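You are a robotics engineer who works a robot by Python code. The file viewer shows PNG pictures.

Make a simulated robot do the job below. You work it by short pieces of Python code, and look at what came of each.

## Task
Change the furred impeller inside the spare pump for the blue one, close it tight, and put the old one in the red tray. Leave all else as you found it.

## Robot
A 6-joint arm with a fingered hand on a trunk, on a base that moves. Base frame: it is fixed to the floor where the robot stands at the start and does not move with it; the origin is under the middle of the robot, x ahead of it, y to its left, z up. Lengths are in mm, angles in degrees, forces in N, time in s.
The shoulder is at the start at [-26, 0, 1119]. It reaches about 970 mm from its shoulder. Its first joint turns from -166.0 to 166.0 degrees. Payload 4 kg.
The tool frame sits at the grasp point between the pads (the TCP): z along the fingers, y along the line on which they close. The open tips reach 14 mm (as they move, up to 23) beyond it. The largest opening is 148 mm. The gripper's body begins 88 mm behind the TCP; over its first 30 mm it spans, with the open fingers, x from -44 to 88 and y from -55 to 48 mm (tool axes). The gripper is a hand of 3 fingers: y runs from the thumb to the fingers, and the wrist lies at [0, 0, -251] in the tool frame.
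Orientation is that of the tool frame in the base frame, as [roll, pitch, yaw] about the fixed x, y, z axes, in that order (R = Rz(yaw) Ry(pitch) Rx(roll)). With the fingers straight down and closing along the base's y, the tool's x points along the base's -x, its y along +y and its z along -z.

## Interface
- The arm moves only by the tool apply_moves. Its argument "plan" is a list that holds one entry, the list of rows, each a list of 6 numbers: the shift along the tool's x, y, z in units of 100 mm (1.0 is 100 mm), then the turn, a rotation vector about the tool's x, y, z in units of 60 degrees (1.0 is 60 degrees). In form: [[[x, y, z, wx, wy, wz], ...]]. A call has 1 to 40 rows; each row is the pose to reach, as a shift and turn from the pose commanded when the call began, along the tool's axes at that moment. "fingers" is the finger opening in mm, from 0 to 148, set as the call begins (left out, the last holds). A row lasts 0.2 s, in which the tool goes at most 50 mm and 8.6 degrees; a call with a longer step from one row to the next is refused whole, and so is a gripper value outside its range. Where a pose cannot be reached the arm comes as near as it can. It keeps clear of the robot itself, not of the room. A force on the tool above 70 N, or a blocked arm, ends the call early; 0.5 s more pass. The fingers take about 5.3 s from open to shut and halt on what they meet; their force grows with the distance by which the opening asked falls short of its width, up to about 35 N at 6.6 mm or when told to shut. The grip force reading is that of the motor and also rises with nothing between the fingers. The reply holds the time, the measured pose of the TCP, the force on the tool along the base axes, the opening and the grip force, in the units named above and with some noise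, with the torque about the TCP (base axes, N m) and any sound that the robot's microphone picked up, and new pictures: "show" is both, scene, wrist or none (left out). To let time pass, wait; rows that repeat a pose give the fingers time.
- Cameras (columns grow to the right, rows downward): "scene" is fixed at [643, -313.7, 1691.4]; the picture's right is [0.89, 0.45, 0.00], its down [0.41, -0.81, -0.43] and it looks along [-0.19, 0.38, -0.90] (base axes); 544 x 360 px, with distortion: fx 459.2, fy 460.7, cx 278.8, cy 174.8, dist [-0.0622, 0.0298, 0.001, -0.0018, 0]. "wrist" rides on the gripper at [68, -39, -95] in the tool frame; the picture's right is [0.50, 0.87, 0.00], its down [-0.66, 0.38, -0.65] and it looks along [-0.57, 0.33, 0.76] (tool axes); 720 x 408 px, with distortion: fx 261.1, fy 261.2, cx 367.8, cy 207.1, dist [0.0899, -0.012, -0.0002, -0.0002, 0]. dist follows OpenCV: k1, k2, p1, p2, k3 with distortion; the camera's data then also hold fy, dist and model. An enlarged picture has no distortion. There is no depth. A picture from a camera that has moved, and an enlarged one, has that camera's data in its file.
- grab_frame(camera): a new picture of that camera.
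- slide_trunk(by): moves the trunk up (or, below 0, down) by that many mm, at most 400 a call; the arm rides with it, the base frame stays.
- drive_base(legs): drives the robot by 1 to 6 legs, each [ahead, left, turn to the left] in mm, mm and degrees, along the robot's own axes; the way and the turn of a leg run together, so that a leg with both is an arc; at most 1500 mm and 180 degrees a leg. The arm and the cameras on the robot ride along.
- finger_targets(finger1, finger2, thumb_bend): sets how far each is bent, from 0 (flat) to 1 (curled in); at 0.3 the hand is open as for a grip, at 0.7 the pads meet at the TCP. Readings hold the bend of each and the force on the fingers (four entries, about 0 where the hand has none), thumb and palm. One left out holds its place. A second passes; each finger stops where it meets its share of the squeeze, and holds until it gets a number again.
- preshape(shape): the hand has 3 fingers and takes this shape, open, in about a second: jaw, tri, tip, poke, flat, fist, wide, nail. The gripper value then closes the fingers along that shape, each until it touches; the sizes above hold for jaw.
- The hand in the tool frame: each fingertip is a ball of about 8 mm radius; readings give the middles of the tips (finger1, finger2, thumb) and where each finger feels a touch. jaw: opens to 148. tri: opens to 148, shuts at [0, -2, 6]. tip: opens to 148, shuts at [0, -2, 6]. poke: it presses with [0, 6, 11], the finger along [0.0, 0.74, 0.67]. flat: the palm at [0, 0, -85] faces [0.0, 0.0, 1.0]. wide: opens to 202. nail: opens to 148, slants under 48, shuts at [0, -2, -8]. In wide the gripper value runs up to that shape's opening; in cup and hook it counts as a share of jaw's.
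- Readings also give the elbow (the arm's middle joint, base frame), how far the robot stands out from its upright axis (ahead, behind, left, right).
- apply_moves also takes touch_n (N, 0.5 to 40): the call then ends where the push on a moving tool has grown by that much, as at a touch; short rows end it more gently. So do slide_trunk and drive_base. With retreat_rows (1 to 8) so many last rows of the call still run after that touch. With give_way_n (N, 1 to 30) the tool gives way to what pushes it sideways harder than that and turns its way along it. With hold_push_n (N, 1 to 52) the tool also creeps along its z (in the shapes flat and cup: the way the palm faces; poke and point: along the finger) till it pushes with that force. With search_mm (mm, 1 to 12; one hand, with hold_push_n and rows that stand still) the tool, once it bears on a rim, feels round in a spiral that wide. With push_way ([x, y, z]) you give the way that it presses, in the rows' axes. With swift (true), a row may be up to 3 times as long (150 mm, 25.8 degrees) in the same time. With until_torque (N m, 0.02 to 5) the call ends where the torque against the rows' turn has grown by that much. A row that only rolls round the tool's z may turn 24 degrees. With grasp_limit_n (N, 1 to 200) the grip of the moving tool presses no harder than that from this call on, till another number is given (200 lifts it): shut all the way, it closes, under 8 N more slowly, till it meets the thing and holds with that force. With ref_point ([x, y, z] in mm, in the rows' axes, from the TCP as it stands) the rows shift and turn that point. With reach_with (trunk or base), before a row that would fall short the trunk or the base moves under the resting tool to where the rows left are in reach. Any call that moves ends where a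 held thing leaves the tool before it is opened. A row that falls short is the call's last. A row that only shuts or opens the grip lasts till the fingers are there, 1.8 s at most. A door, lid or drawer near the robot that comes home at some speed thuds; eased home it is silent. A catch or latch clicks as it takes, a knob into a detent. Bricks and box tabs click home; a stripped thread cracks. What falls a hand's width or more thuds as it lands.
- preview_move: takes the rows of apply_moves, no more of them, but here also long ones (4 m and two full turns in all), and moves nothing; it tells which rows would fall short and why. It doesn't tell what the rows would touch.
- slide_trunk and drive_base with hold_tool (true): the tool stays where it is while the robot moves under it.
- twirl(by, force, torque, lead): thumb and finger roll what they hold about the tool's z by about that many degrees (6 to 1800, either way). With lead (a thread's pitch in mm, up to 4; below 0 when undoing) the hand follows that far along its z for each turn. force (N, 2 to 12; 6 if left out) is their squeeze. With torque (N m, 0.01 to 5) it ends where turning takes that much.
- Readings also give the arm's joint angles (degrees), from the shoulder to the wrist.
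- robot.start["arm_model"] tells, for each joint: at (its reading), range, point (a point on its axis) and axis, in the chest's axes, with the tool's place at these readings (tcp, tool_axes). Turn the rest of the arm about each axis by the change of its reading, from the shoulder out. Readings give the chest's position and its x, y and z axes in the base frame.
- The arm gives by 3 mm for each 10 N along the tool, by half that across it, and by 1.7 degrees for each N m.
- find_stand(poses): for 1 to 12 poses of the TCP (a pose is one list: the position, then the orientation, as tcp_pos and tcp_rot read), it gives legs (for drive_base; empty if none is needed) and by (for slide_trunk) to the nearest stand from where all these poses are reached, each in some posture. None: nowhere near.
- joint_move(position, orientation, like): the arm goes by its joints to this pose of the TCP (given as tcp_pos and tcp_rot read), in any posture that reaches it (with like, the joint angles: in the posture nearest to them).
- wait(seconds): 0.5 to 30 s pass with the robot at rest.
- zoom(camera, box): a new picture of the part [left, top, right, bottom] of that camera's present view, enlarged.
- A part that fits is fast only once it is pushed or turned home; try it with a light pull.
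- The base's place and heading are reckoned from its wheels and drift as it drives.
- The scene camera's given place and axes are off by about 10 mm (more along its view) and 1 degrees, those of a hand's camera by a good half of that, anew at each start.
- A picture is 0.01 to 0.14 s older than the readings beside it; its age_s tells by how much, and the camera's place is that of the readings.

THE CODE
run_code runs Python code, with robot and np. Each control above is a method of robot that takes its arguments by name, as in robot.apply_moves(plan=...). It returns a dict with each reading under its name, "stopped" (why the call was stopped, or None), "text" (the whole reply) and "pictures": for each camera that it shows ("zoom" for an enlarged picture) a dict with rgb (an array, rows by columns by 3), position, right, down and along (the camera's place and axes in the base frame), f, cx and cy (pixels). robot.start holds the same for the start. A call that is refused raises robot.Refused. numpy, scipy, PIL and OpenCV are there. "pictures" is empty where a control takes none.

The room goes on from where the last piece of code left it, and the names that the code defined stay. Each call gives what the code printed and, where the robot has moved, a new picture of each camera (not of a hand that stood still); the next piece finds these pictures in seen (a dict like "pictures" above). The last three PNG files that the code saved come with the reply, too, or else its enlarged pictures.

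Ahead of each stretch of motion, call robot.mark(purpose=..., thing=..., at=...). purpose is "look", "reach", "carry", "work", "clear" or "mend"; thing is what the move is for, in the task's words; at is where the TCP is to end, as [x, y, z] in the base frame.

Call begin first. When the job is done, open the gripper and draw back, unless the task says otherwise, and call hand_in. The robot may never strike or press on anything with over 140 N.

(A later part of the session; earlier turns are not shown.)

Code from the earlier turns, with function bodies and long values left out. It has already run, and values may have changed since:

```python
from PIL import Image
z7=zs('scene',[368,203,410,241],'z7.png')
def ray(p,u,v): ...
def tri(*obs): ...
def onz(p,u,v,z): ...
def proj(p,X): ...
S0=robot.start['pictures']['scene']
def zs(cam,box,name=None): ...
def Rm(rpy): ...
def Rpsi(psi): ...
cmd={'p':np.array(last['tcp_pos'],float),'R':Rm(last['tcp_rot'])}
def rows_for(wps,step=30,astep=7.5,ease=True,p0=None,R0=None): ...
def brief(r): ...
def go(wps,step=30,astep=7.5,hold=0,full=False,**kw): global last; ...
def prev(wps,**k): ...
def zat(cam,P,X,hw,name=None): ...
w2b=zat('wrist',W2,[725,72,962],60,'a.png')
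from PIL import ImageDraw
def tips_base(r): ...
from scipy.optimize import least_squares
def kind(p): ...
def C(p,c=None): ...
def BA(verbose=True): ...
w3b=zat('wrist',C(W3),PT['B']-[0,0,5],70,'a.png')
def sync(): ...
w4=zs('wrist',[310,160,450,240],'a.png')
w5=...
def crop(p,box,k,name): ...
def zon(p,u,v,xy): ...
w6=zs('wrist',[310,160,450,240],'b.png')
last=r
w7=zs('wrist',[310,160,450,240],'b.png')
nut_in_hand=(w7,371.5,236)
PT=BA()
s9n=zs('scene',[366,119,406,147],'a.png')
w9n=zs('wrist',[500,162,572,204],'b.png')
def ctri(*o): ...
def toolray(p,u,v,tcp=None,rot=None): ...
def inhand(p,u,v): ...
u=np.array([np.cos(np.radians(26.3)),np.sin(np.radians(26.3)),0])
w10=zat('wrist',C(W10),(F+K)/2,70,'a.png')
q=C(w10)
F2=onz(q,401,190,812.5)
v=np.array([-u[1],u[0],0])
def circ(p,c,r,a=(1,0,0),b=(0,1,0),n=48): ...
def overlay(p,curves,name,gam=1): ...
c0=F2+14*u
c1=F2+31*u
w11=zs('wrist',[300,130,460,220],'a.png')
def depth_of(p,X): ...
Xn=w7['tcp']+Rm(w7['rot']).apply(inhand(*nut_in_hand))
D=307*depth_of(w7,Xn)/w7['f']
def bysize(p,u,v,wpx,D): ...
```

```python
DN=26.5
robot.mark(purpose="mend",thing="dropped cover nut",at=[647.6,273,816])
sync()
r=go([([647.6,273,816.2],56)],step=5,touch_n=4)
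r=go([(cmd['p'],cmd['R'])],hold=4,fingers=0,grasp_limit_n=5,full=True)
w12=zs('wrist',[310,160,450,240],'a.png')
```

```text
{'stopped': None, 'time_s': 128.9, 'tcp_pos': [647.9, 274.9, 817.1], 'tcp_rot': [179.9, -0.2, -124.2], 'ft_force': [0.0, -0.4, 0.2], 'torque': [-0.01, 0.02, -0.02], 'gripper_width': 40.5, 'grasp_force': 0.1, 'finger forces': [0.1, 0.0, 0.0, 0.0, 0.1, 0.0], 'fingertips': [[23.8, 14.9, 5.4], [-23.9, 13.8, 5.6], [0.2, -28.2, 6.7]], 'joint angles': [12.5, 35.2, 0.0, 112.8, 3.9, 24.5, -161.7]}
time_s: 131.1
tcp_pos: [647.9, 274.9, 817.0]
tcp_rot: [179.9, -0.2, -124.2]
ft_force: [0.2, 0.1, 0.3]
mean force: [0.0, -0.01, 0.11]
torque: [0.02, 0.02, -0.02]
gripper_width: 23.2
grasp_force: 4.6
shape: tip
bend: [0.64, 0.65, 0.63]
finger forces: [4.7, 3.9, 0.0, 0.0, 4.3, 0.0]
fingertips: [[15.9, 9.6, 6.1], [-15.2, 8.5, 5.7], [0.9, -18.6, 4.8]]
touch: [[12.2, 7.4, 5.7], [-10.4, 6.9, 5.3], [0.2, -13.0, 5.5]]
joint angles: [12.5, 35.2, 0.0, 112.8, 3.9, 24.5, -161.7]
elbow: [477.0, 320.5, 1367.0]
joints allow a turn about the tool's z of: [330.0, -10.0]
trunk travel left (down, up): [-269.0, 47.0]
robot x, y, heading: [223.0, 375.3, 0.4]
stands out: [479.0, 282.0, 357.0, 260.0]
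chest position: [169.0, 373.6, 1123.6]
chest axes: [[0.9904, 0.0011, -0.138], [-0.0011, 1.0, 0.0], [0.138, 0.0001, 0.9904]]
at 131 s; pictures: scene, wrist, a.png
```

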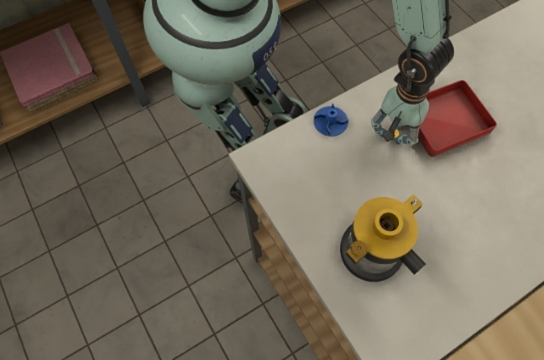

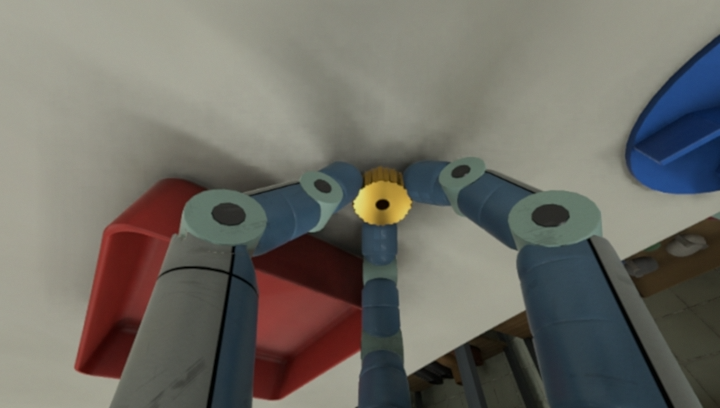

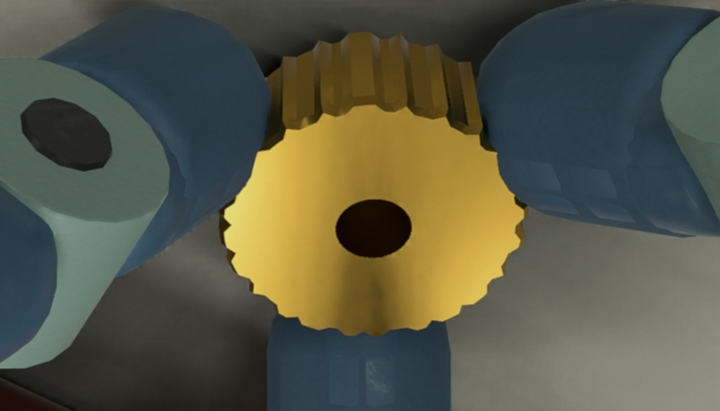

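```python
robot.mark(purpose="carry",thing="first cover nut of the pump",at=[560,120,817])
sync()
r=go([([647.9,274.9,827],55.8)],step=4,hold=3)
w13=zs('wrist',[310,160,450,240],'a.png')
```

```text
{'stopped': None, 'time_s': 132.6, 'tcp_pos': [646.0, 273.1, 825.9], 'tcp_rot': [179.9, -0.2, -124.2], 'ft_force': [-0.5, -0.5, 0.2], 'torque': [0.02, 0.05, 0.02], 'gripper_width': 23.2, 'grasp_force': 5.4, 'finger forces': [4.6, 3.9, 0.0, 0.0, 4.3, 0.0], 'fingertips': [[15.9, 9.6, 6.1], [-15.2, 8.5, 5.7], [0.9, -18.6, 4.8]], 'joint angles': [12.6, 33.8, 0.0, 113.1, 3.8, 25.5, -161.7]}
at 133 s; pictures: scene, wrist, a.png
```

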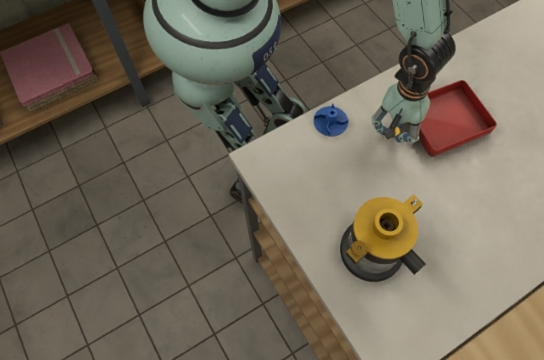

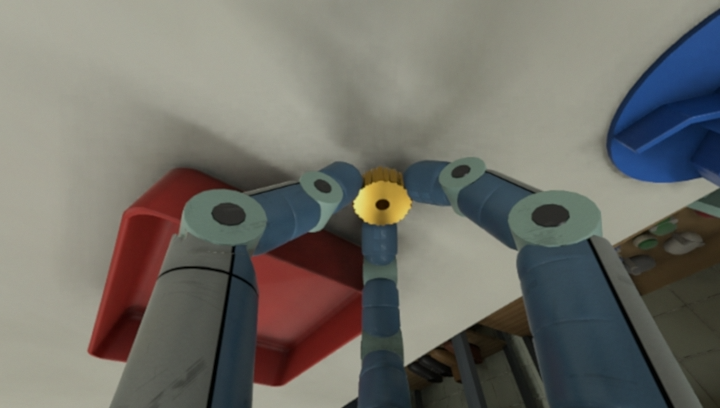

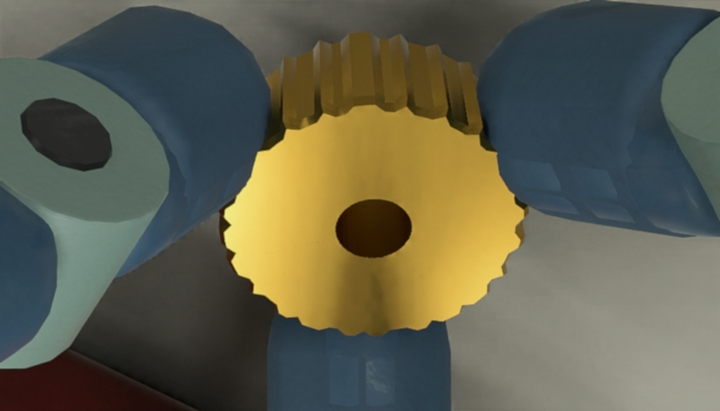

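```python
r=go([([635,255,840],50),([570,135,840],10),([560,120,824],6)],step=30)
r=go([([560,120,812],6)],step=2,touch_n=2)
w14=zs('wrist',[310,160,450,240],'a.png')
```

```text
{'stopped': None, 'time_s': 134.7, 'tcp_pos': [559.4, 118.0, 824.4], 'tcp_rot': [179.9, 0.1, -174.1], 'ft_force': [-0.4, -0.9, -0.1], 'torque': [-0.02, -0.02, -0.05], 'gripper_width': 24.9, 'grasp_force': 5.1, 'finger forces': [4.1, 3.6, 0.1, 0.1, 3.9, 0.0], 'fingertips': [[16.8, 8.9, 4.6], [-15.5, 9.0, 5.2], [0.9, -18.6, 4.8]], 'joint angles': [35.4, 34.2, 0.0, 116.5, 12.0, 23.3, -142.0]}
{'stopped': "stopped in row 7: the force on the tool changed by as much as was asked; the commanded pose now lies on the row's line, as far along as the tool got", 'time_s': 136.6, 'tcp_pos': [558.3, 119.4, 817.2], 'tcp_rot': [180.0, 0.1, -174.0], 'ft_force': [-0.2, -0.6, 0.1], 'torque': [-0.05, 0.0, -0.02], 'gripper_width': 24.9, 'grasp_force': 5.0, 'finger forces': [4.6, 3.8, 0.0, 0.1, 3.9, 0.1], 'fingertips': [[16.4, 9.9, 5.1], [-16.2, 8.7, 4.1], [0.9, -18.6, 4.8]], 'joint angles': [35.2, 35.2, 0.0, 116.5, 12.3, 22.3, -142.3]}
at 137 s; pictures: scene, wrist, a.png
```

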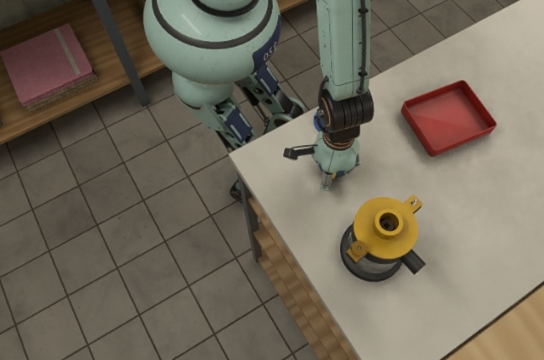

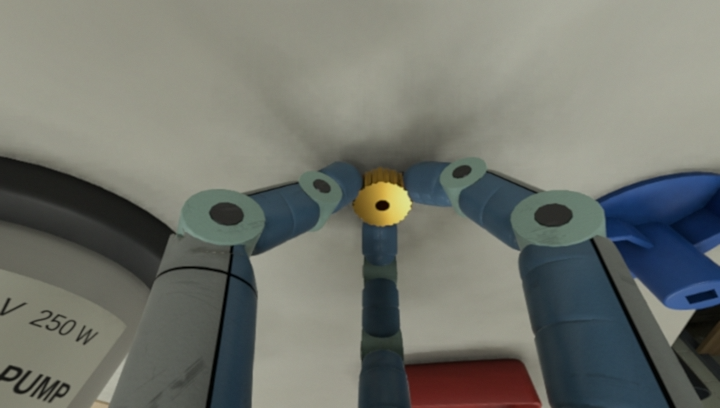

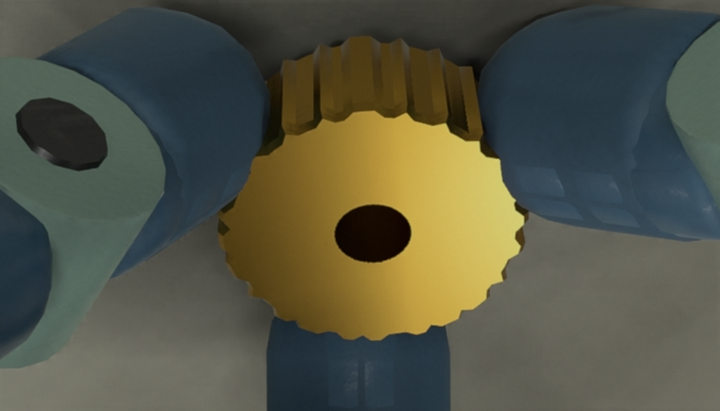

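```python
N1=np.array(last['tcp_pos'])
robot.mark(purpose="clear",thing="first cover nut of the pump",at=[558.3,119.4,850])
r=go([(cmd['p'],cmd['R'])],fingers=42)
w15=zs('wrist',[310,160,450,240],'b.png')
robot.mark(purpose="reach",thing="second cover nut of the pump",at=[673,-57.3,958])
r=go([([558.3,119.4,860],6),([570,105,1020],-5),([673,-57.3,1020],-24),([673,-57.3,985],-24)],step=35)
W16=robot.grab_frame(camera='wrist')['pictures']['wrist']
w16=zat('wrist',C(W16),PT['A']-[0,0,5],70,'a.png')
print(proj(C(w16),PT['A']))
s16=zat('scene',C(S0),N1,25,'c.png')
```

```text
{'stopped': None, 'time_s': 137.6, 'tcp_pos': [558.4, 119.5, 816.9], 'tcp_rot': [180.0, 0.1, -174.0], 'ft_force': [-0.5, 0.9, 0.5], 'torque': [0.03, 0.04, -0.01], 'gripper_width': 42.8, 'grasp_force': 0.1, 'finger forces': [0.0, 0.1, 0.0, 0.0, 0.0, 0.0], 'fingertips': [[23.3, 13.8, 6.3], [-24.4, 14.3, 6.5], [0.1, -28.4, 5.6]], 'joint angles': [35.2, 35.2, 0.0, 116.5, 12.3, 22.3, -142.3]}
{'stopped': None, 'time_s': 140.6, 'tcp_pos': [672.7, -58.8, 983.4], 'tcp_rot': [179.8, -0.1, 156.0], 'ft_force': [0.9, 0.5, 0.6], 'torque': [0.01, -0.03, 0.01], 'gripper_width': 43.6, 'grasp_force': 0.1, 'finger forces': [0.1, 0.0, 0.0, 0.0, 0.0, 0.0], 'fingertips': [[25.2, 14.2, 6.3], [-24.4, 14.3, 6.5], [0.1, -28.4, 5.6]], 'joint angles': [43.8, 43.8, 0.0, 63.1, 6.2, 67.7, -112.0]}
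[364.693 232.771]
at 141 s; pictures: scene, wrist, b.png, a.png, c.png
```

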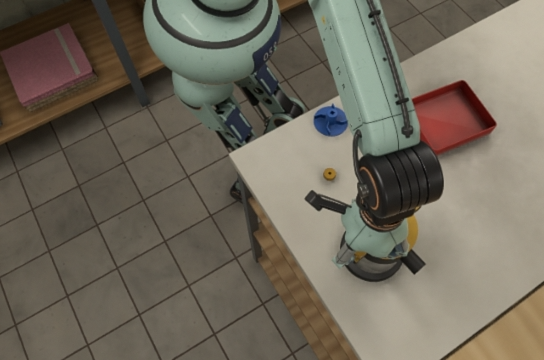

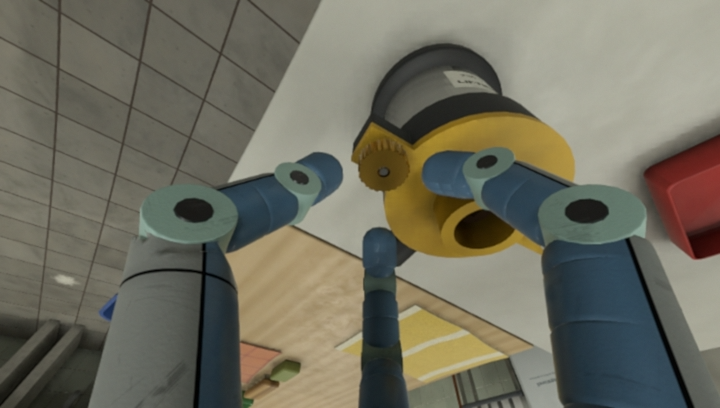

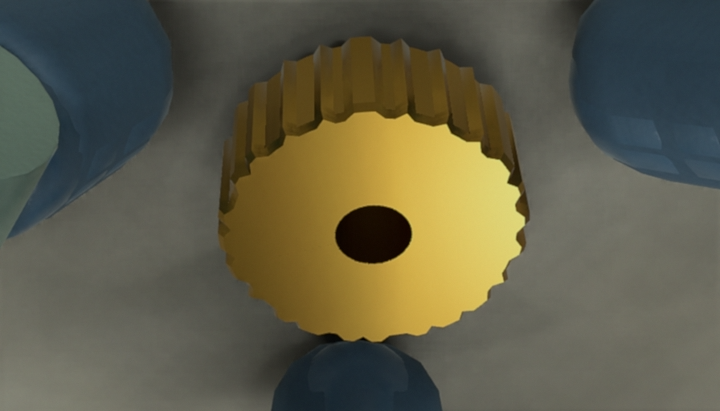

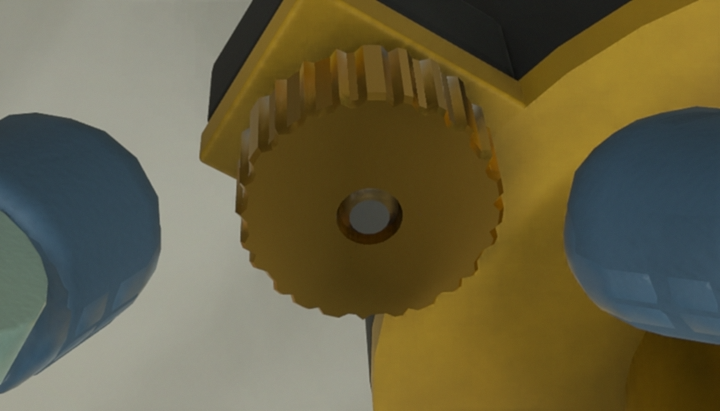

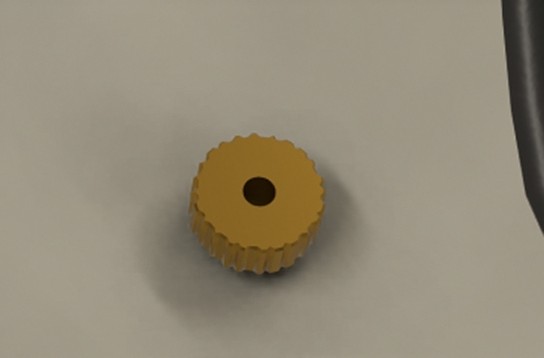

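```python
print(bysize(w16,369.5,216,262,DN))
print('in hand',bysize(w13,373.5,228.5,302,DN),bysize(w15,373.5,234,303,DN))
print(onz(C(w16),369.5,216,958.9),onz(C(w16),527,106,942.6),PT['Aj'])
```

```text
(array([671.283, -57.024, 958.343]), array([ 1.973,  0.959, 25.064]))
in hand (array([645.367, 273.474, 825.724]), array([0.045, 0.733, 0.177])) (array([558.256, 119.091, 815.545]), array([ 0.188, -0.392,  1.355]))
[670.929 -57.103 958.9  ] [665.483 -39.994 942.6  ] [667.734 -40.34  942.557]
at 141 s; pictures: none, as the robot has not moved
```

```python
sync()
r=go([([671.1,-57.1,958],-24)],step=12,fingers=36)
w17=zs('wrist',[310,160,450,240],'a.png')
if not r['stopped'] and abs(r['ft_force'][2])<3:
    robot.mark(purpose="work",thing="second cover nut of the pump",at=[671.1,-57.1,968])
    r=robot.twirl(by=-1260,lead=-1.0,force=7);last=r;print(r['text'])
    w18=zs('wrist',[310,160,450,240],'b.png')
    s18=zs('scene',[320,215,400,285],'c.png')
```

```text
{'stopped': None, 'time_s': 141.9, 'tcp_pos': [673.4, -56.6, 958.5], 'tcp_rot': [-179.6, 0.0, 156.2], 'ft_force': [0.9, -0.2, -0.5], 'torque': [0.03, 0.03, 0.0], 'gripper_width': 34.4, 'grasp_force': 0.0, 'finger forces': [0.0, 0.0, 0.0, 0.0, 0.0, 0.0], 'fingertips': [[22.0, 13.0, 5.5], [-22.2, 13.4, 6.3], [0.1, -25.5, 5.3]], 'joint angles': [43.2, 44.7, 0.0, 65.8, 5.6, 63.7, -111.5]}
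time_s: 213.5
tcp_pos: [671.0, -56.1, 961.9]
tcp_rot: [-179.4, 0.7, -164.2]
ft_force: [-0.3, 0.3, 0.3]
mean force: [0.0, 0.28, -0.36]
torque: [-0.02, 0.0, 0.0]
gripper_width: 30.2
grasp_force: 0.0
shape: tip
bend: [0.61, 0.61, 0.62]
finger forces: [0.0, 0.1, 0.0, 0.0, 0.0, 0.0]
fingertips: [[21.8, 11.6, 5.8], [-21.5, 12.1, 6.2], [0.5, -24.3, 5.8]]
joint angles: [43.7, 43.8, 0.0, 66.8, 6.5, 62.9, -152.1]
elbow: [438.0, 177.4, 1331.5]
trunk travel left (down, up): [-269.0, 48.0]
robot x, y, heading: [223.0, 375.3, 0.4]
stands out: [499.0, 282.0, 357.0, 512.0]
chest position: [168.9, 373.6, 1123.6]
chest axes: [[0.9904, 0.0011, -0.138], [-0.0011, 1.0, 0.0], [0.138, 0.0002, 0.9904]]
fingers rolled: -1120.0
strokes: 7
at 214 s; pictures: scene, wrist, a.png, b.png, c.png
```

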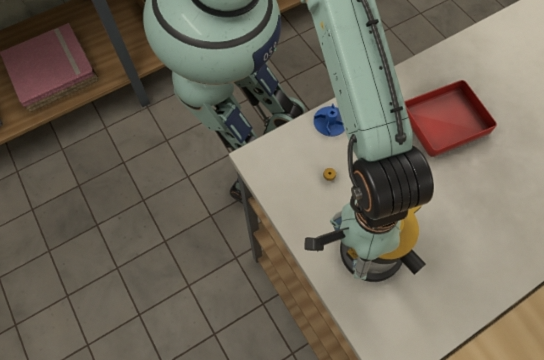

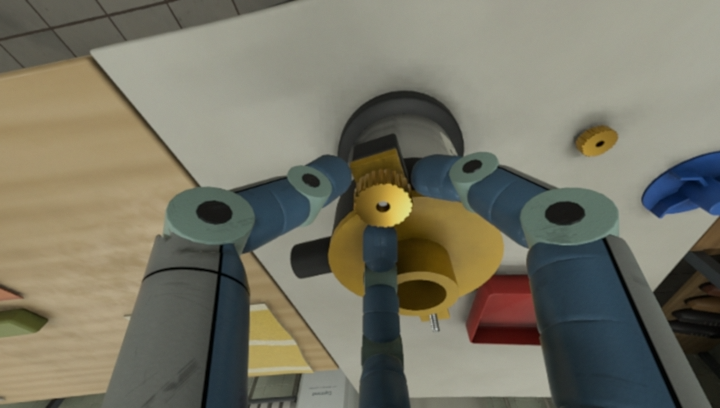

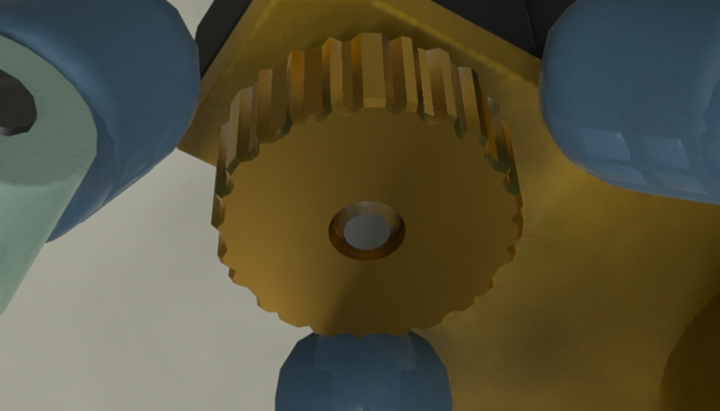

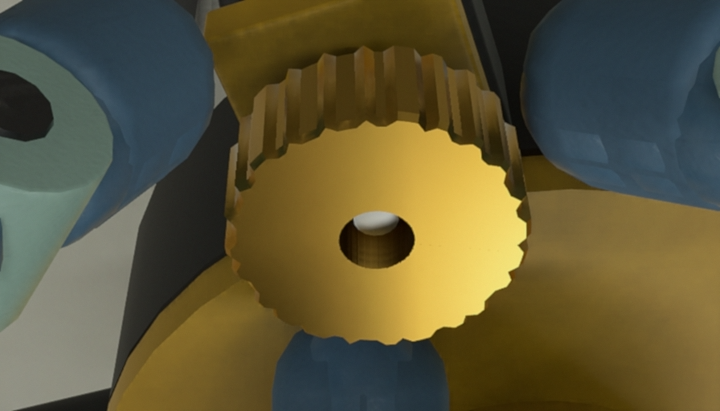

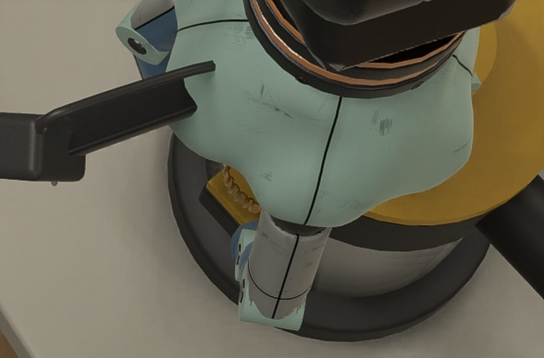

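```python
w18s=zs('wrist',[380,255,500,340])
r=robot.twirl(by=-900,lead=-1.0,force=5);last=r;print(r['text'])
w19=zs('wrist',[310,160,450,240],'b.png')
s19=zs('scene',[320,215,400,285],'c.png')
```

```text
time_s: 238.2
tcp_pos: [671.1, -56.2, 965.6]
tcp_rot: [-179.7, 1.0, -163.8]
ft_force: [0.2, 0.3, -0.6]
torque: [0.02, 0.03, -0.03]
gripper_width: 23.1
grasp_force: 3.5
shape: tip
bend: [0.64, 0.64, 0.64]
finger forces: [2.6, 3.2, 0.0, 0.0, 2.6, 0.1]
fingertips: [[17.3, 9.9, 6.0], [-15.5, 10.4, 6.0], [0.4, -19.3, 5.7]]
touch: [[11.1, 4.7, 5.6], [-11.0, 6.9, 5.6], [1.4, -13.2, 5.6]]
joint angles: [43.7, 43.5, 0.0, 66.8, 6.9, 63.3, -152.5]
elbow: [439.8, 176.1, 1335.7]
trunk travel left (down, up): [-269.0, 47.0]
robot x, y, heading: [223.0, 375.3, 0.4]
stands out: [498.0, 282.0, 357.0, 512.0]
chest position: [169.0, 373.6, 1123.6]
chest axes: [[0.9904, 0.0011, -0.138], [-0.0011, 1.0, 0.0], [0.138, 0.0001, 0.9904]]
fingers rolled: -360.0
strokes: 3
stopped: it has come off its thread and is still held
at 238 s; pictures: scene, wrist, b.png, c.png
```

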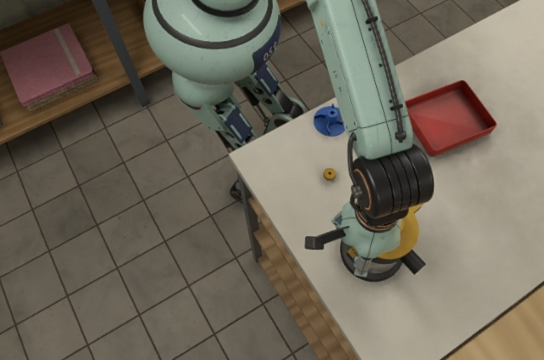

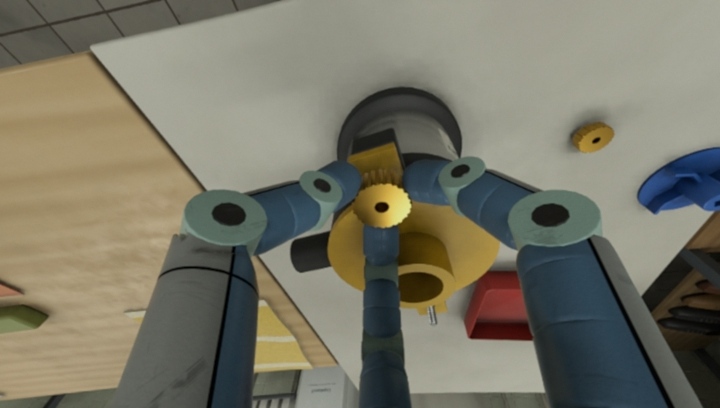

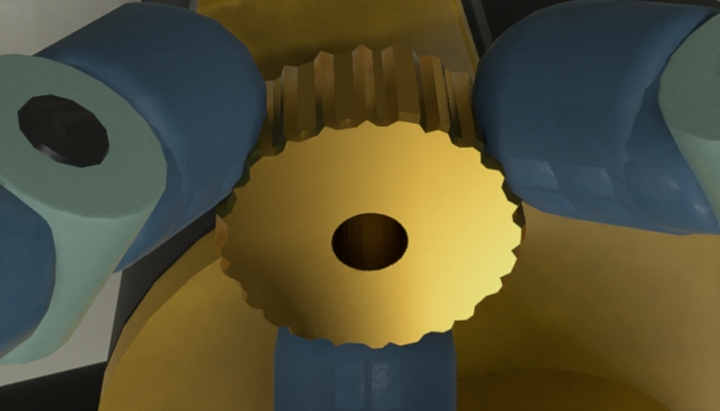

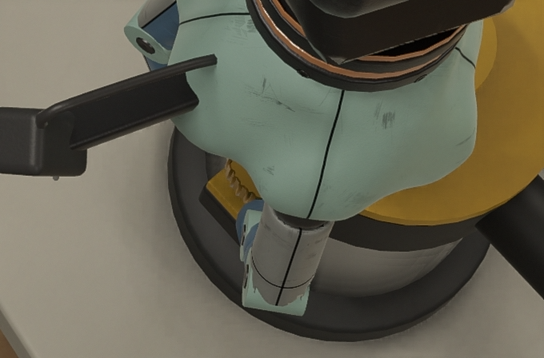

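```python
robot.mark(purpose="carry",thing="second cover nut of the pump",at=[510,75,817])
sync()
r=go([(cmd['p']+[0,0,4],cmd['R'])],step=1.0,grasp_limit_n=5,touch_n=3,hold=2,full=True)
w20=zs('wrist',[310,160,450,240],'b.png')
```

```text
time_s: 240.0
tcp_pos: [671.4, -57.6, 969.0]
tcp_rot: [-179.7, 1.0, -163.8]
ft_force: [0.2, -0.2, -0.7]
mean force: [0.35, -0.38, -0.02]
torque: [0.02, 0.0, 0.03]
gripper_width: 23.1
grasp_force: 3.8
shape: tip
bend: [0.64, 0.64, 0.64]
finger forces: [2.5, 3.2, 0.0, 0.0, 2.9, 0.0]
fingertips: [[17.3, 9.9, 6.0], [-16.3, 9.4, 5.4], [0.4, -19.3, 5.7]]
touch: [[11.2, 6.1, 5.6], [-11.0, 6.7, 6.3], [1.4, -13.0, 6.6]]
joint angles: [43.8, 43.3, 0.0, 66.5, 6.8, 63.8, -152.4]
elbow: [435.3, 176.6, 1336.9]
joints allow a turn about the tool's z of: [320.0, -20.0]
trunk travel left (down, up): [-269.0, 47.0]
robot x, y, heading: [223.0, 375.3, 0.4]
stands out: [498.0, 282.0, 357.0, 512.0]
chest position: [169.0, 373.6, 1123.6]
chest axes: [[0.9904, 0.0011, -0.138], [-0.0011, 1.0, 0.0], [0.138, 0.0001, 0.9904]]
at 240 s; pictures: scene, wrist, b.png
```

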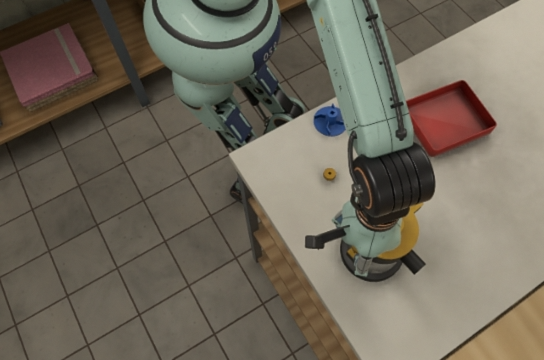

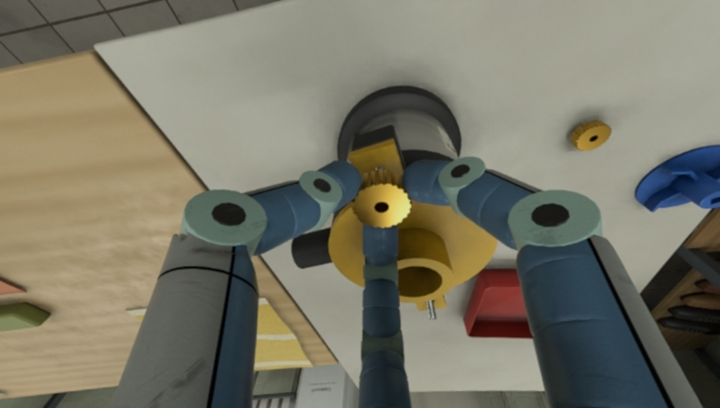

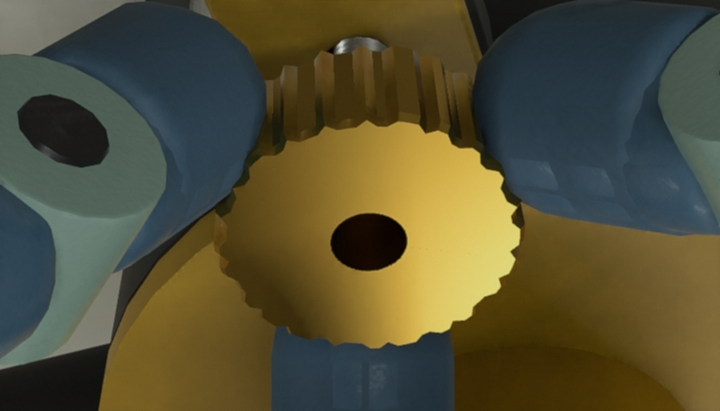

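```python
r=go([(cmd['p']+[0,0,12],cmd['R'])],step=1.3,touch_n=3)
w21=zs('wrist',[310,130,450,240],'b.png')
```

```text
{'stopped': None, 'time_s': 242.6, 'tcp_pos': [672.1, -55.2, 981.9], 'tcp_rot': [-179.7, 1.0, -163.8], 'ft_force': [-0.1, -0.7, -1.0], 'torque': [0.01, 0.0, -0.05], 'gripper_width': 23.4, 'grasp_force': 3.5, 'finger forces': [2.7, 2.7, 0.0, 0.0, 3.0, 0.0], 'fingertips': [[17.0, 9.5, 6.6], [-17.1, 9.0, 6.0], [0.4, -19.3, 5.7]], 'joint angles': [43.9, 42.5, 0.0, 65.8, 6.8, 65.3, -152.3]}
at 243 s; pictures: scene, wrist, b.png
```

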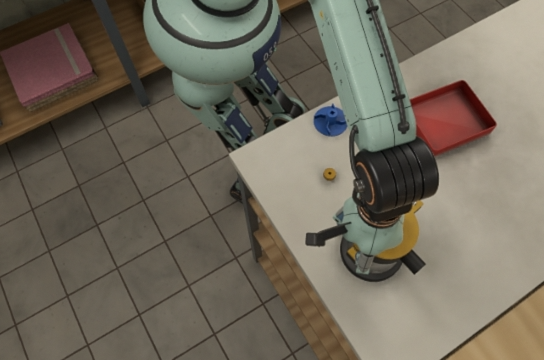

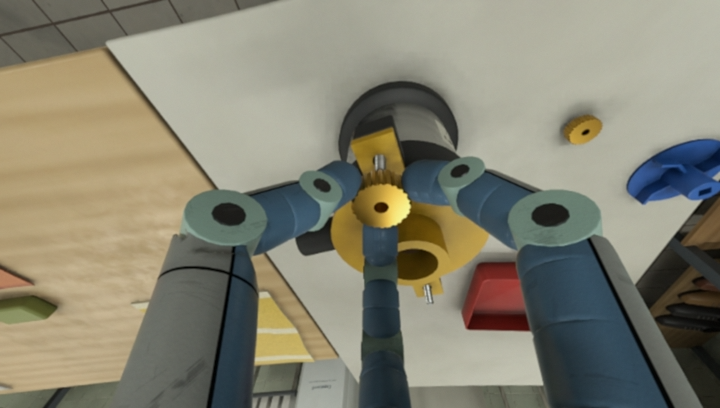

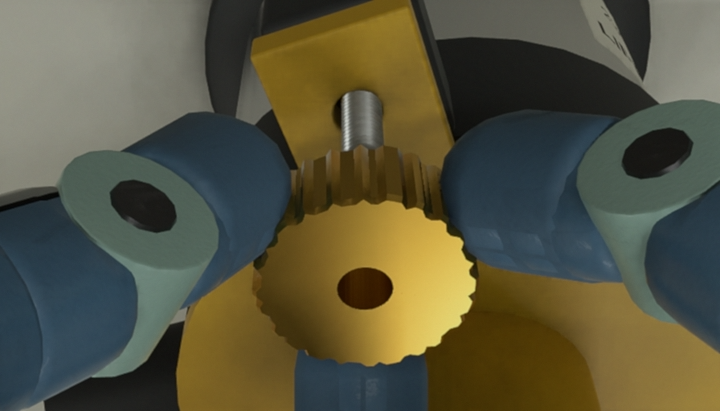

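```python
sync()
r=go([([668,-52,1000],16),([520,66,990],6),([513,70,823],6)],step=28)
if not r['stopped']:
    r=go([([513,70,811],6)],step=2,touch_n=2)
w22=zs('wrist',[310,160,450,240],'a.png')
```

```text
{'stopped': None, 'time_s': 246.0, 'tcp_pos': [512.3, 68.7, 823.7], 'tcp_rot': [180.0, -0.1, -174.1], 'ft_force': [0.7, -0.4, 0.2], 'torque': [0.0, -0.01, 0.03], 'gripper_width': 22.8, 'grasp_force': 3.2, 'finger forces': [2.8, 2.6, 0.1, 0.0, 2.9, 0.0], 'fingertips': [[16.9, 9.7, 6.4], [-16.0, 10.0, 6.0], [0.4, -19.3, 5.7]], 'joint angles': [43.8, 34.7, 0.0, 117.3, 14.1, 22.9, -152.4]}
{'stopped': "stopped in row 7: the force on the tool changed by as much as was asked; the commanded pose now lies on the row's line, as far along as the tool got", 'time_s': 247.9, 'tcp_pos': [512.5, 69.2, 816.1], 'tcp_rot': [180.0, -0.1, -174.1], 'ft_force': [0.1, 0.3, 1.5], 'torque': [-0.01, -0.01, 0.02], 'gripper_width': 22.2, 'grasp_force': 4.4, 'finger forces': [3.3, 3.2, 0.1, 0.0, 3.3, 0.0], 'fingertips': [[16.5, 10.0, 5.7], [-16.0, 10.0, 6.0], [0.4, -19.3, 5.7]], 'joint angles': [43.8, 35.8, 0.0, 117.1, 14.6, 22.0, -152.9]}
at 248 s; pictures: scene, wrist, a.png
```

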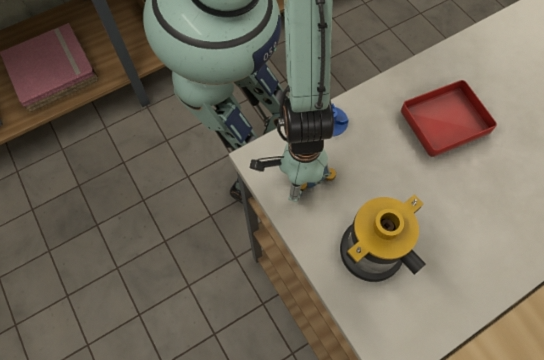

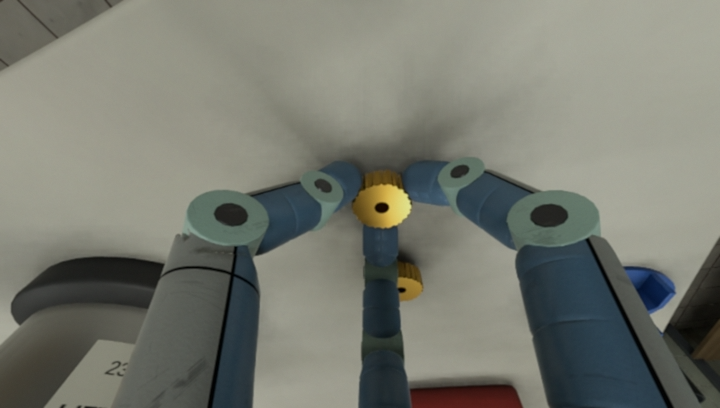

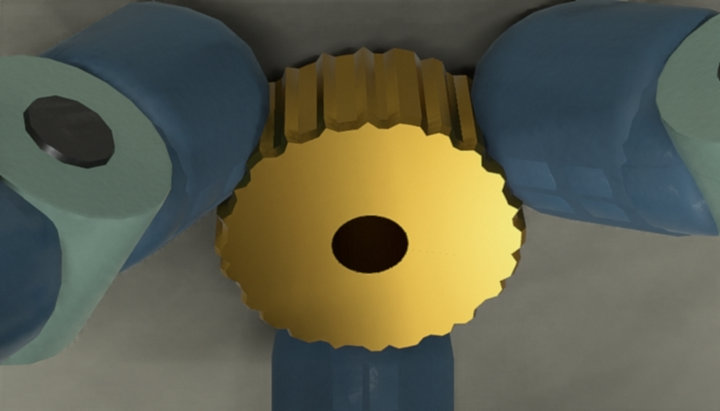

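```python
N2=np.array(last['tcp_pos'])
s23=zs('scene',[335,185,437,270],'c.png')
PC=np.array([699.9,4.7]);print(zon(z7,274,179,PC))
robot.mark(purpose="clear",thing="second cover nut of the pump",at=[512.5,69.2,850])
r=go([(cmd['p'],cmd['R'])],fingers=40)
w23=zs('wrist',[310,160,450,240])
robot.mark(purpose="reach",thing="pump cover",at=[699.9,4.7,963])
r=go([([512.5,69.2,860],6),([540,60,1020],8),([699.9,4.7,1025],12),([699.9,4.7,998],12)],step=35,fingers=62)
W24=robot.grab_frame(camera='wrist')['pictures']['wrist']
w24=zs('wrist',[290,125,470,227],'a.png')
w24a=zat('wrist',C(W24),[671,-57,950],60,'b.png')
w24b=zat('wrist',C(W24),[728.6,66.5,950],60)
```

```text
[700.908   4.55  967.108]
{'stopped': None, 'time_s': 248.9, 'tcp_pos': [512.6, 69.2, 815.8], 'tcp_rot': [180.0, -0.1, -174.1], 'ft_force': [0.5, 0.0, 0.0], 'torque': [-0.02, 0.0, 0.02], 'gripper_width': 39.9, 'grasp_force': 0.2, 'finger forces': [0.0, 0.0, 0.0, 0.0, 0.1, 0.1], 'fingertips': [[24.0, 14.1, 5.2], [-23.8, 13.6, 5.3], [-0.4, -28.4, 6.1]], 'joint angles': [43.8, 35.8, 0.0, 117.1, 14.7, 22.0, -153.0]}
{'stopped': None, 'time_s': 252.0, 'tcp_pos': [699.4, 4.4, 998.0], 'tcp_rot': [180.0, 0.0, -168.1], 'ft_force': [-0.4, -0.1, -0.4], 'torque': [0.03, -0.01, 0.02], 'gripper_width': 61.4, 'grasp_force': 0.0, 'finger forces': [0.0, 0.0, 0.1, 0.1, 0.1, 0.0], 'fingertips': [[32.2, 19.1, 5.6], [-33.5, 19.0, 5.7], [0.0, -38.7, 6.1]], 'joint angles': [37.7, 38.6, 0.0, 69.5, 5.3, 65.6, -141.5]}
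at 252 s; pictures: scene, wrist, c.png, a.png, b.png
```

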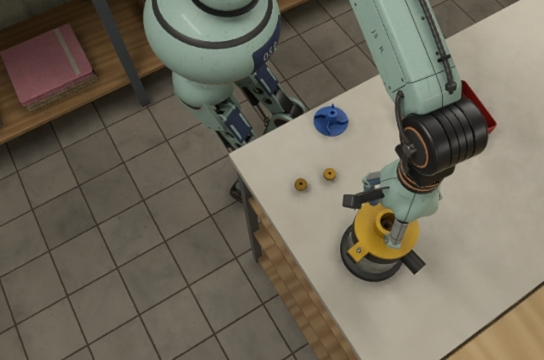

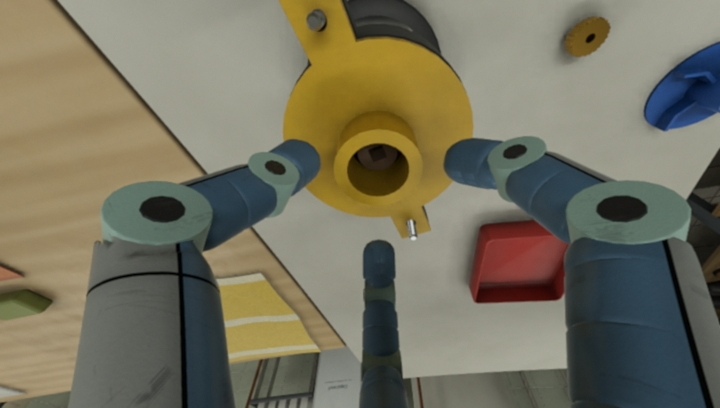

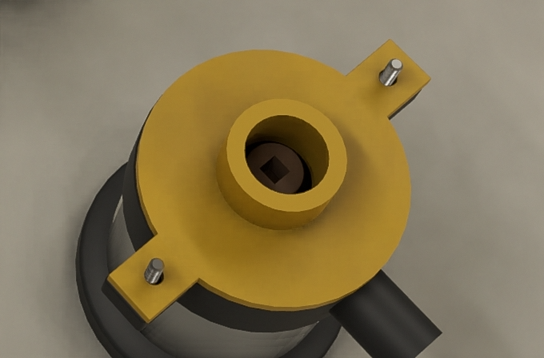

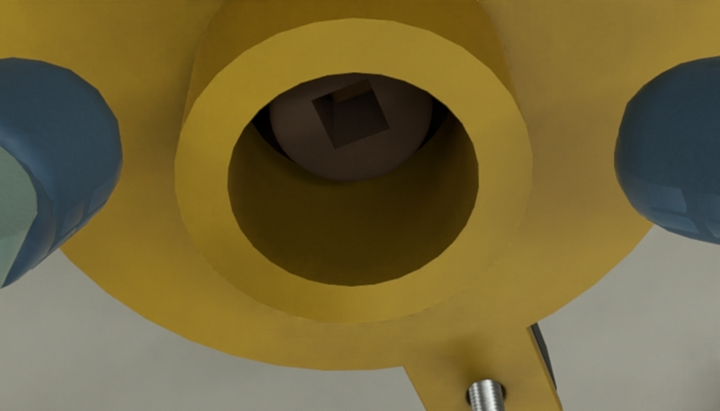

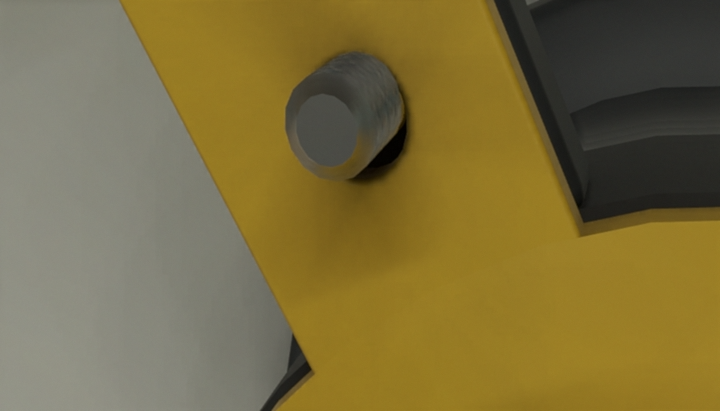

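```python
Image.fromarray(w24b['rgb']).save('b.png')
def fitcirc(obs,z=None,r=None,x0=None):
    """obs: list of (pic,[(u,v),...]); horizontal circle"""
    def res(x):
        zz=x[2] if z is None else z;rr=x[3] if r is None else r
        return [np.linalg.norm(onz(C(p),a,b,zz)[:2]-x[:2])-rr for p,pts in obs for a,b in pts]+[1e-4*(x[2]-x0[2]),1e-4*(x[3]-x0[3])]
    s=least_squares(res,x0);return s.x,np.abs(s.fun).max()
inner=[(w24,[(228,178),(479,178),(354,72),(354,286)]),(s23,[(245,155),(329,155),(287,115),(287,195)])]
print('inner',fitcirc(inner,x0=[700,5,967,17]))
for z in (965,967,969): print('outer',fitcirc([(w24,[(175,172),(534,172),(354,18),(354,323)])],z=z,x0=[700,5,z,24]))
print('plate',fitcirc([(W24,[(284,128),(473,128),(378,37),(375,217)])],z=942.5,x0=[700,5,942.5,56]))
print('studA',onz(C(w24a),326,130,958.7))
sq=[(311,99),(366,79),(390,128),(334,149)]
for z in (948,951,954):
    q=[onz(C(w24),a,b,z) for a,b in sq];print(z,np.mean(q,0),[round(float(np.degrees(np.arctan2(*(q[(i+1)%4]-q[i])[[1,0]])))%90,1) for i in range(4)],np.linalg.norm(q[0]-q[2])/2**.5)
q=[onz(C(z7),a,b,951) for a,b in [(253,180),(287,213),(253,244),(219,210)]];print(np.mean(q,0),[round(float(np.degrees(np.arctan2(*(q[(i+1)%4]-q[i])[[1,0]])))%90,1) for i in range(4)])
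```

```text
inner (array([701.955,   6.486, 964.143,  17.101]), np.float64(0.41654289052052107))
outer (array([701.401,   6.015, 965.   ,  24.357]), np.float64(0.06177514740472034))
outer (array([700.501,   5.094, 967.   ,  23.959]), np.float64(0.060768040893361075))
outer (array([699.602,   4.172, 969.   ,  23.562]), np.float64(0.059760929427209675))
plate (array([700.254,   5.038, 942.5  ,  55.918]), np.float64(0.4116518024228739))
studA [671.814 -57.596 958.7  ]
948 [700.203   4.694 948.   ] [64.2, 67.8, 65.7, 64.6] 8.996342500911789
951 [699.044   3.508 951.   ] [64.2, 67.8, 65.7, 64.6] 8.803116943475814
954 [697.884   2.322 954.   ] [64.2, 67.8, 65.7, 64.6] 8.609891386039811
[700.781   3.968 951.   ] [67.8, 67.8, 67.0, 67.1]
at 252 s; pictures: b.png
```

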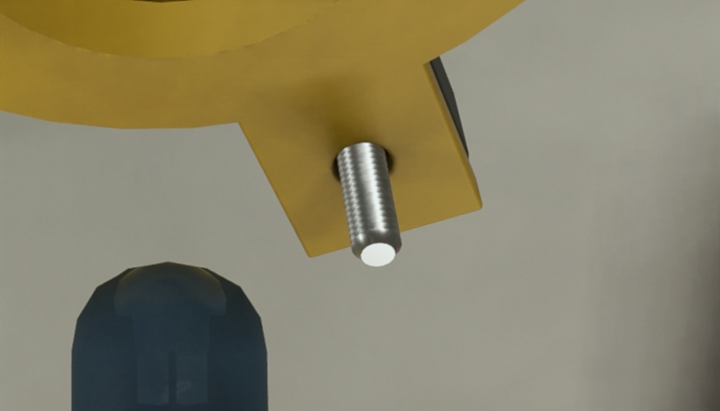

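```python
print('studB',onz(C(w24b),378,254.5,958.7))
sync()
r=go([([700.3,5.0,961],12)],step=15)
r=go([(cmd['p'],cmd['R'])],hold=2,fingers=0,grasp_limit_n=10,full=True)
G_cover=dict(r)
W25=robot.grab_frame(camera='wrist')['pictures']['wrist']
w25=zs('wrist',[290,155,470,257],'a.png')
w25a=zat('wrist',C(W25),[671,-57,945],60,'b.png')
w25b=zat('wrist',C(W25),[728.6,66.5,945],60,'c.png')
```

```text
studB [727.867  66.357 958.7  ]
{'stopped': None, 'time_s': 253.3, 'tcp_pos': [700.2, 5.6, 961.2], 'tcp_rot': [-179.9, 0.1, -168.1], 'ft_force': [-0.2, -1.3, 0.0], 'torque': [-0.02, -0.01, -0.01], 'gripper_width': 61.4, 'grasp_force': 0.1, 'finger forces': [0.0, 0.1, 0.1, 0.0, 0.0, 0.1], 'fingertips': [[32.2, 19.1, 5.6], [-33.5, 19.0, 5.7], [0.0, -38.7, 6.1]], 'joint angles': [37.4, 41.1, 0.0, 71.4, 5.5, 61.2, -141.6]}
time_s: 254.8
tcp_pos: [700.0, 5.9, 960.8]
tcp_rot: [-179.9, 0.0, -168.1]
ft_force: [-0.5, 0.3, -0.3]
mean force: [-0.14, -0.17, 0.43]
torque: [0.0, -0.01, -0.01]
gripper_width: 43.3
grasp_force: 10.2
shape: tip
bend: [0.59, 0.59, 0.58]
finger forces: [8.5, 7.8, 0.0, 0.1, 8.6, 0.0]
fingertips: [[25.1, 14.0, 5.7], [-25.0, 14.5, 5.0], [1.0, -28.7, 6.1]]
touch: [[19.8, 12.1, 5.8], [-21.0, 11.2, 5.8], [0.9, -22.7, 5.8]]
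joint angles: [37.4, 41.1, 0.0, 71.5, 5.4, 61.1, -141.5]
elbow: [451.9, 208.7, 1344.4]
joints allow a turn about the tool's z of: [310.0, -30.0]
trunk travel left (down, up): [-269.0, 47.0]
robot x, y, heading: [223.0, 375.3, 0.4]
stands out: [533.0, 282.0, 357.0, 445.0]
chest position: [168.9, 373.6, 1123.6]
chest axes: [[0.9904, 0.0011, -0.138], [-0.0011, 1.0, 0.0001], [0.138, 0.0001, 0.9904]]
at 255 s; pictures: scene, wrist, a.png, b.png, c.png
```

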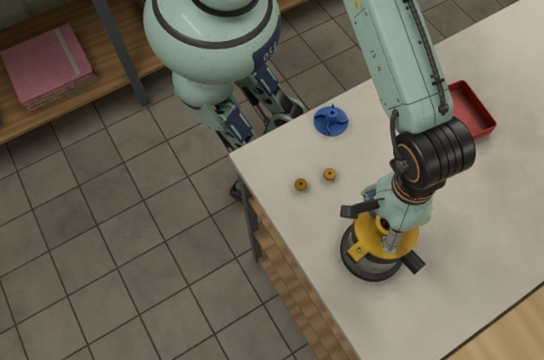

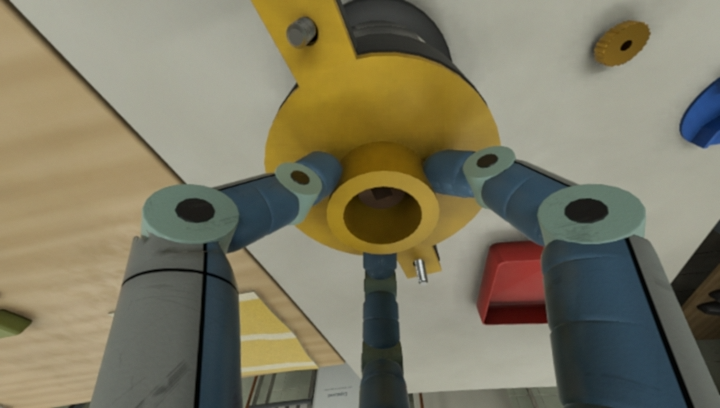

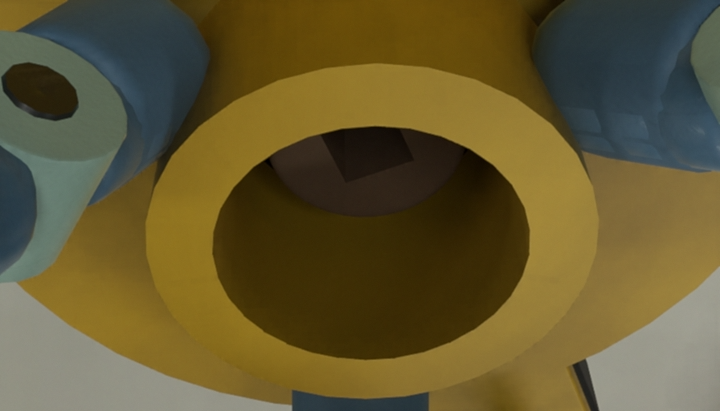

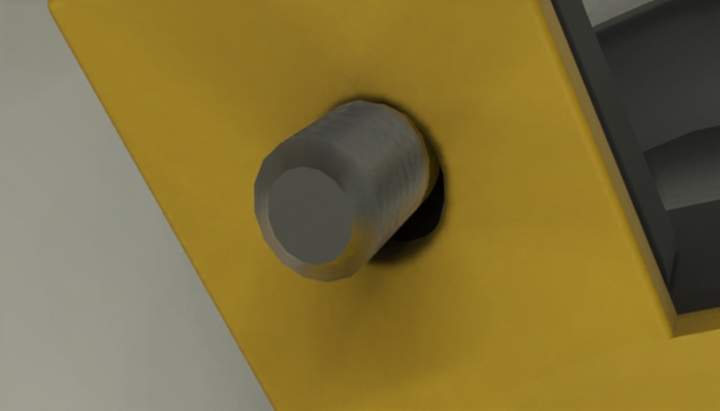

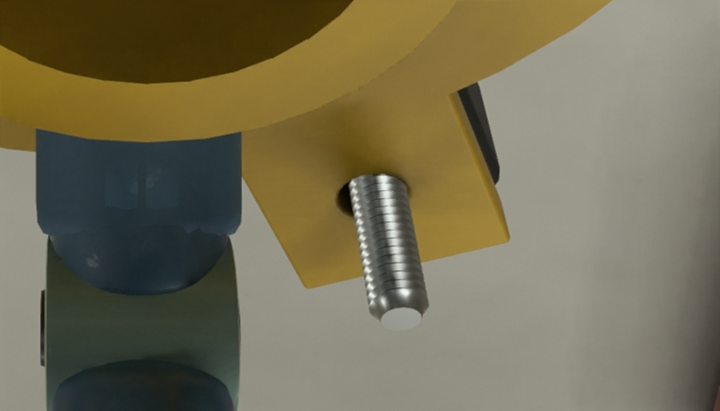

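```python
robot.mark(purpose="carry",thing="pump cover",at=[810,165,823])
sync()
r=go([(cmd['p']+[0,0,30],cmd['R'])],step=2.5,touch_n=10,hold=2,full=True)
W26=robot.grab_frame(camera='wrist')['pictures']['wrist']
w26a=zs('wrist',[250,0,400,90],'a.png')
w26b=zs('wrist',[360,210,480,290],'b.png')
s26=zs('scene',[335,185,437,270],'c.png')
```

```text
time_s: 258.2
tcp_pos: [700.2, 5.1, 989.5]
tcp_rot: [-179.9, 0.1, -168.1]
ft_force: [0.6, 0.2, -0.2]
mean force: [0.01, -0.16, -0.94]
torque: [-0.05, 0.04, 0.04]
gripper_width: 43.3
grasp_force: 10.0
shape: tip
bend: [0.59, 0.59, 0.58]
finger forces: [8.6, 8.4, 0.1, 0.0, 8.5, 0.0]
fingertips: [[25.1, 14.0, 5.7], [-25.0, 14.5, 5.0], [1.0, -28.7, 6.1]]
touch: [[19.9, 12.4, 6.3], [-21.1, 11.1, 5.6], [0.6, -21.9, 5.8]]
joint angles: [37.6, 39.1, 0.0, 69.8, 5.3, 64.7, -141.4]
elbow: [446.5, 210.8, 1355.0]
joints allow a turn about the tool's z of: [310.0, -30.0]
trunk travel left (down, up): [-269.0, 47.0]
robot x, y, heading: [223.0, 375.3, 0.4]
stands out: [533.0, 282.0, 357.0, 445.0]
chest position: [169.0, 373.6, 1123.6]
chest axes: [[0.9904, 0.0011, -0.138], [-0.0011, 1.0, 0.0], [0.138, 0.0001, 0.9904]]
at 258 s; pictures: scene, wrist, a.png, b.png, c.png
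```

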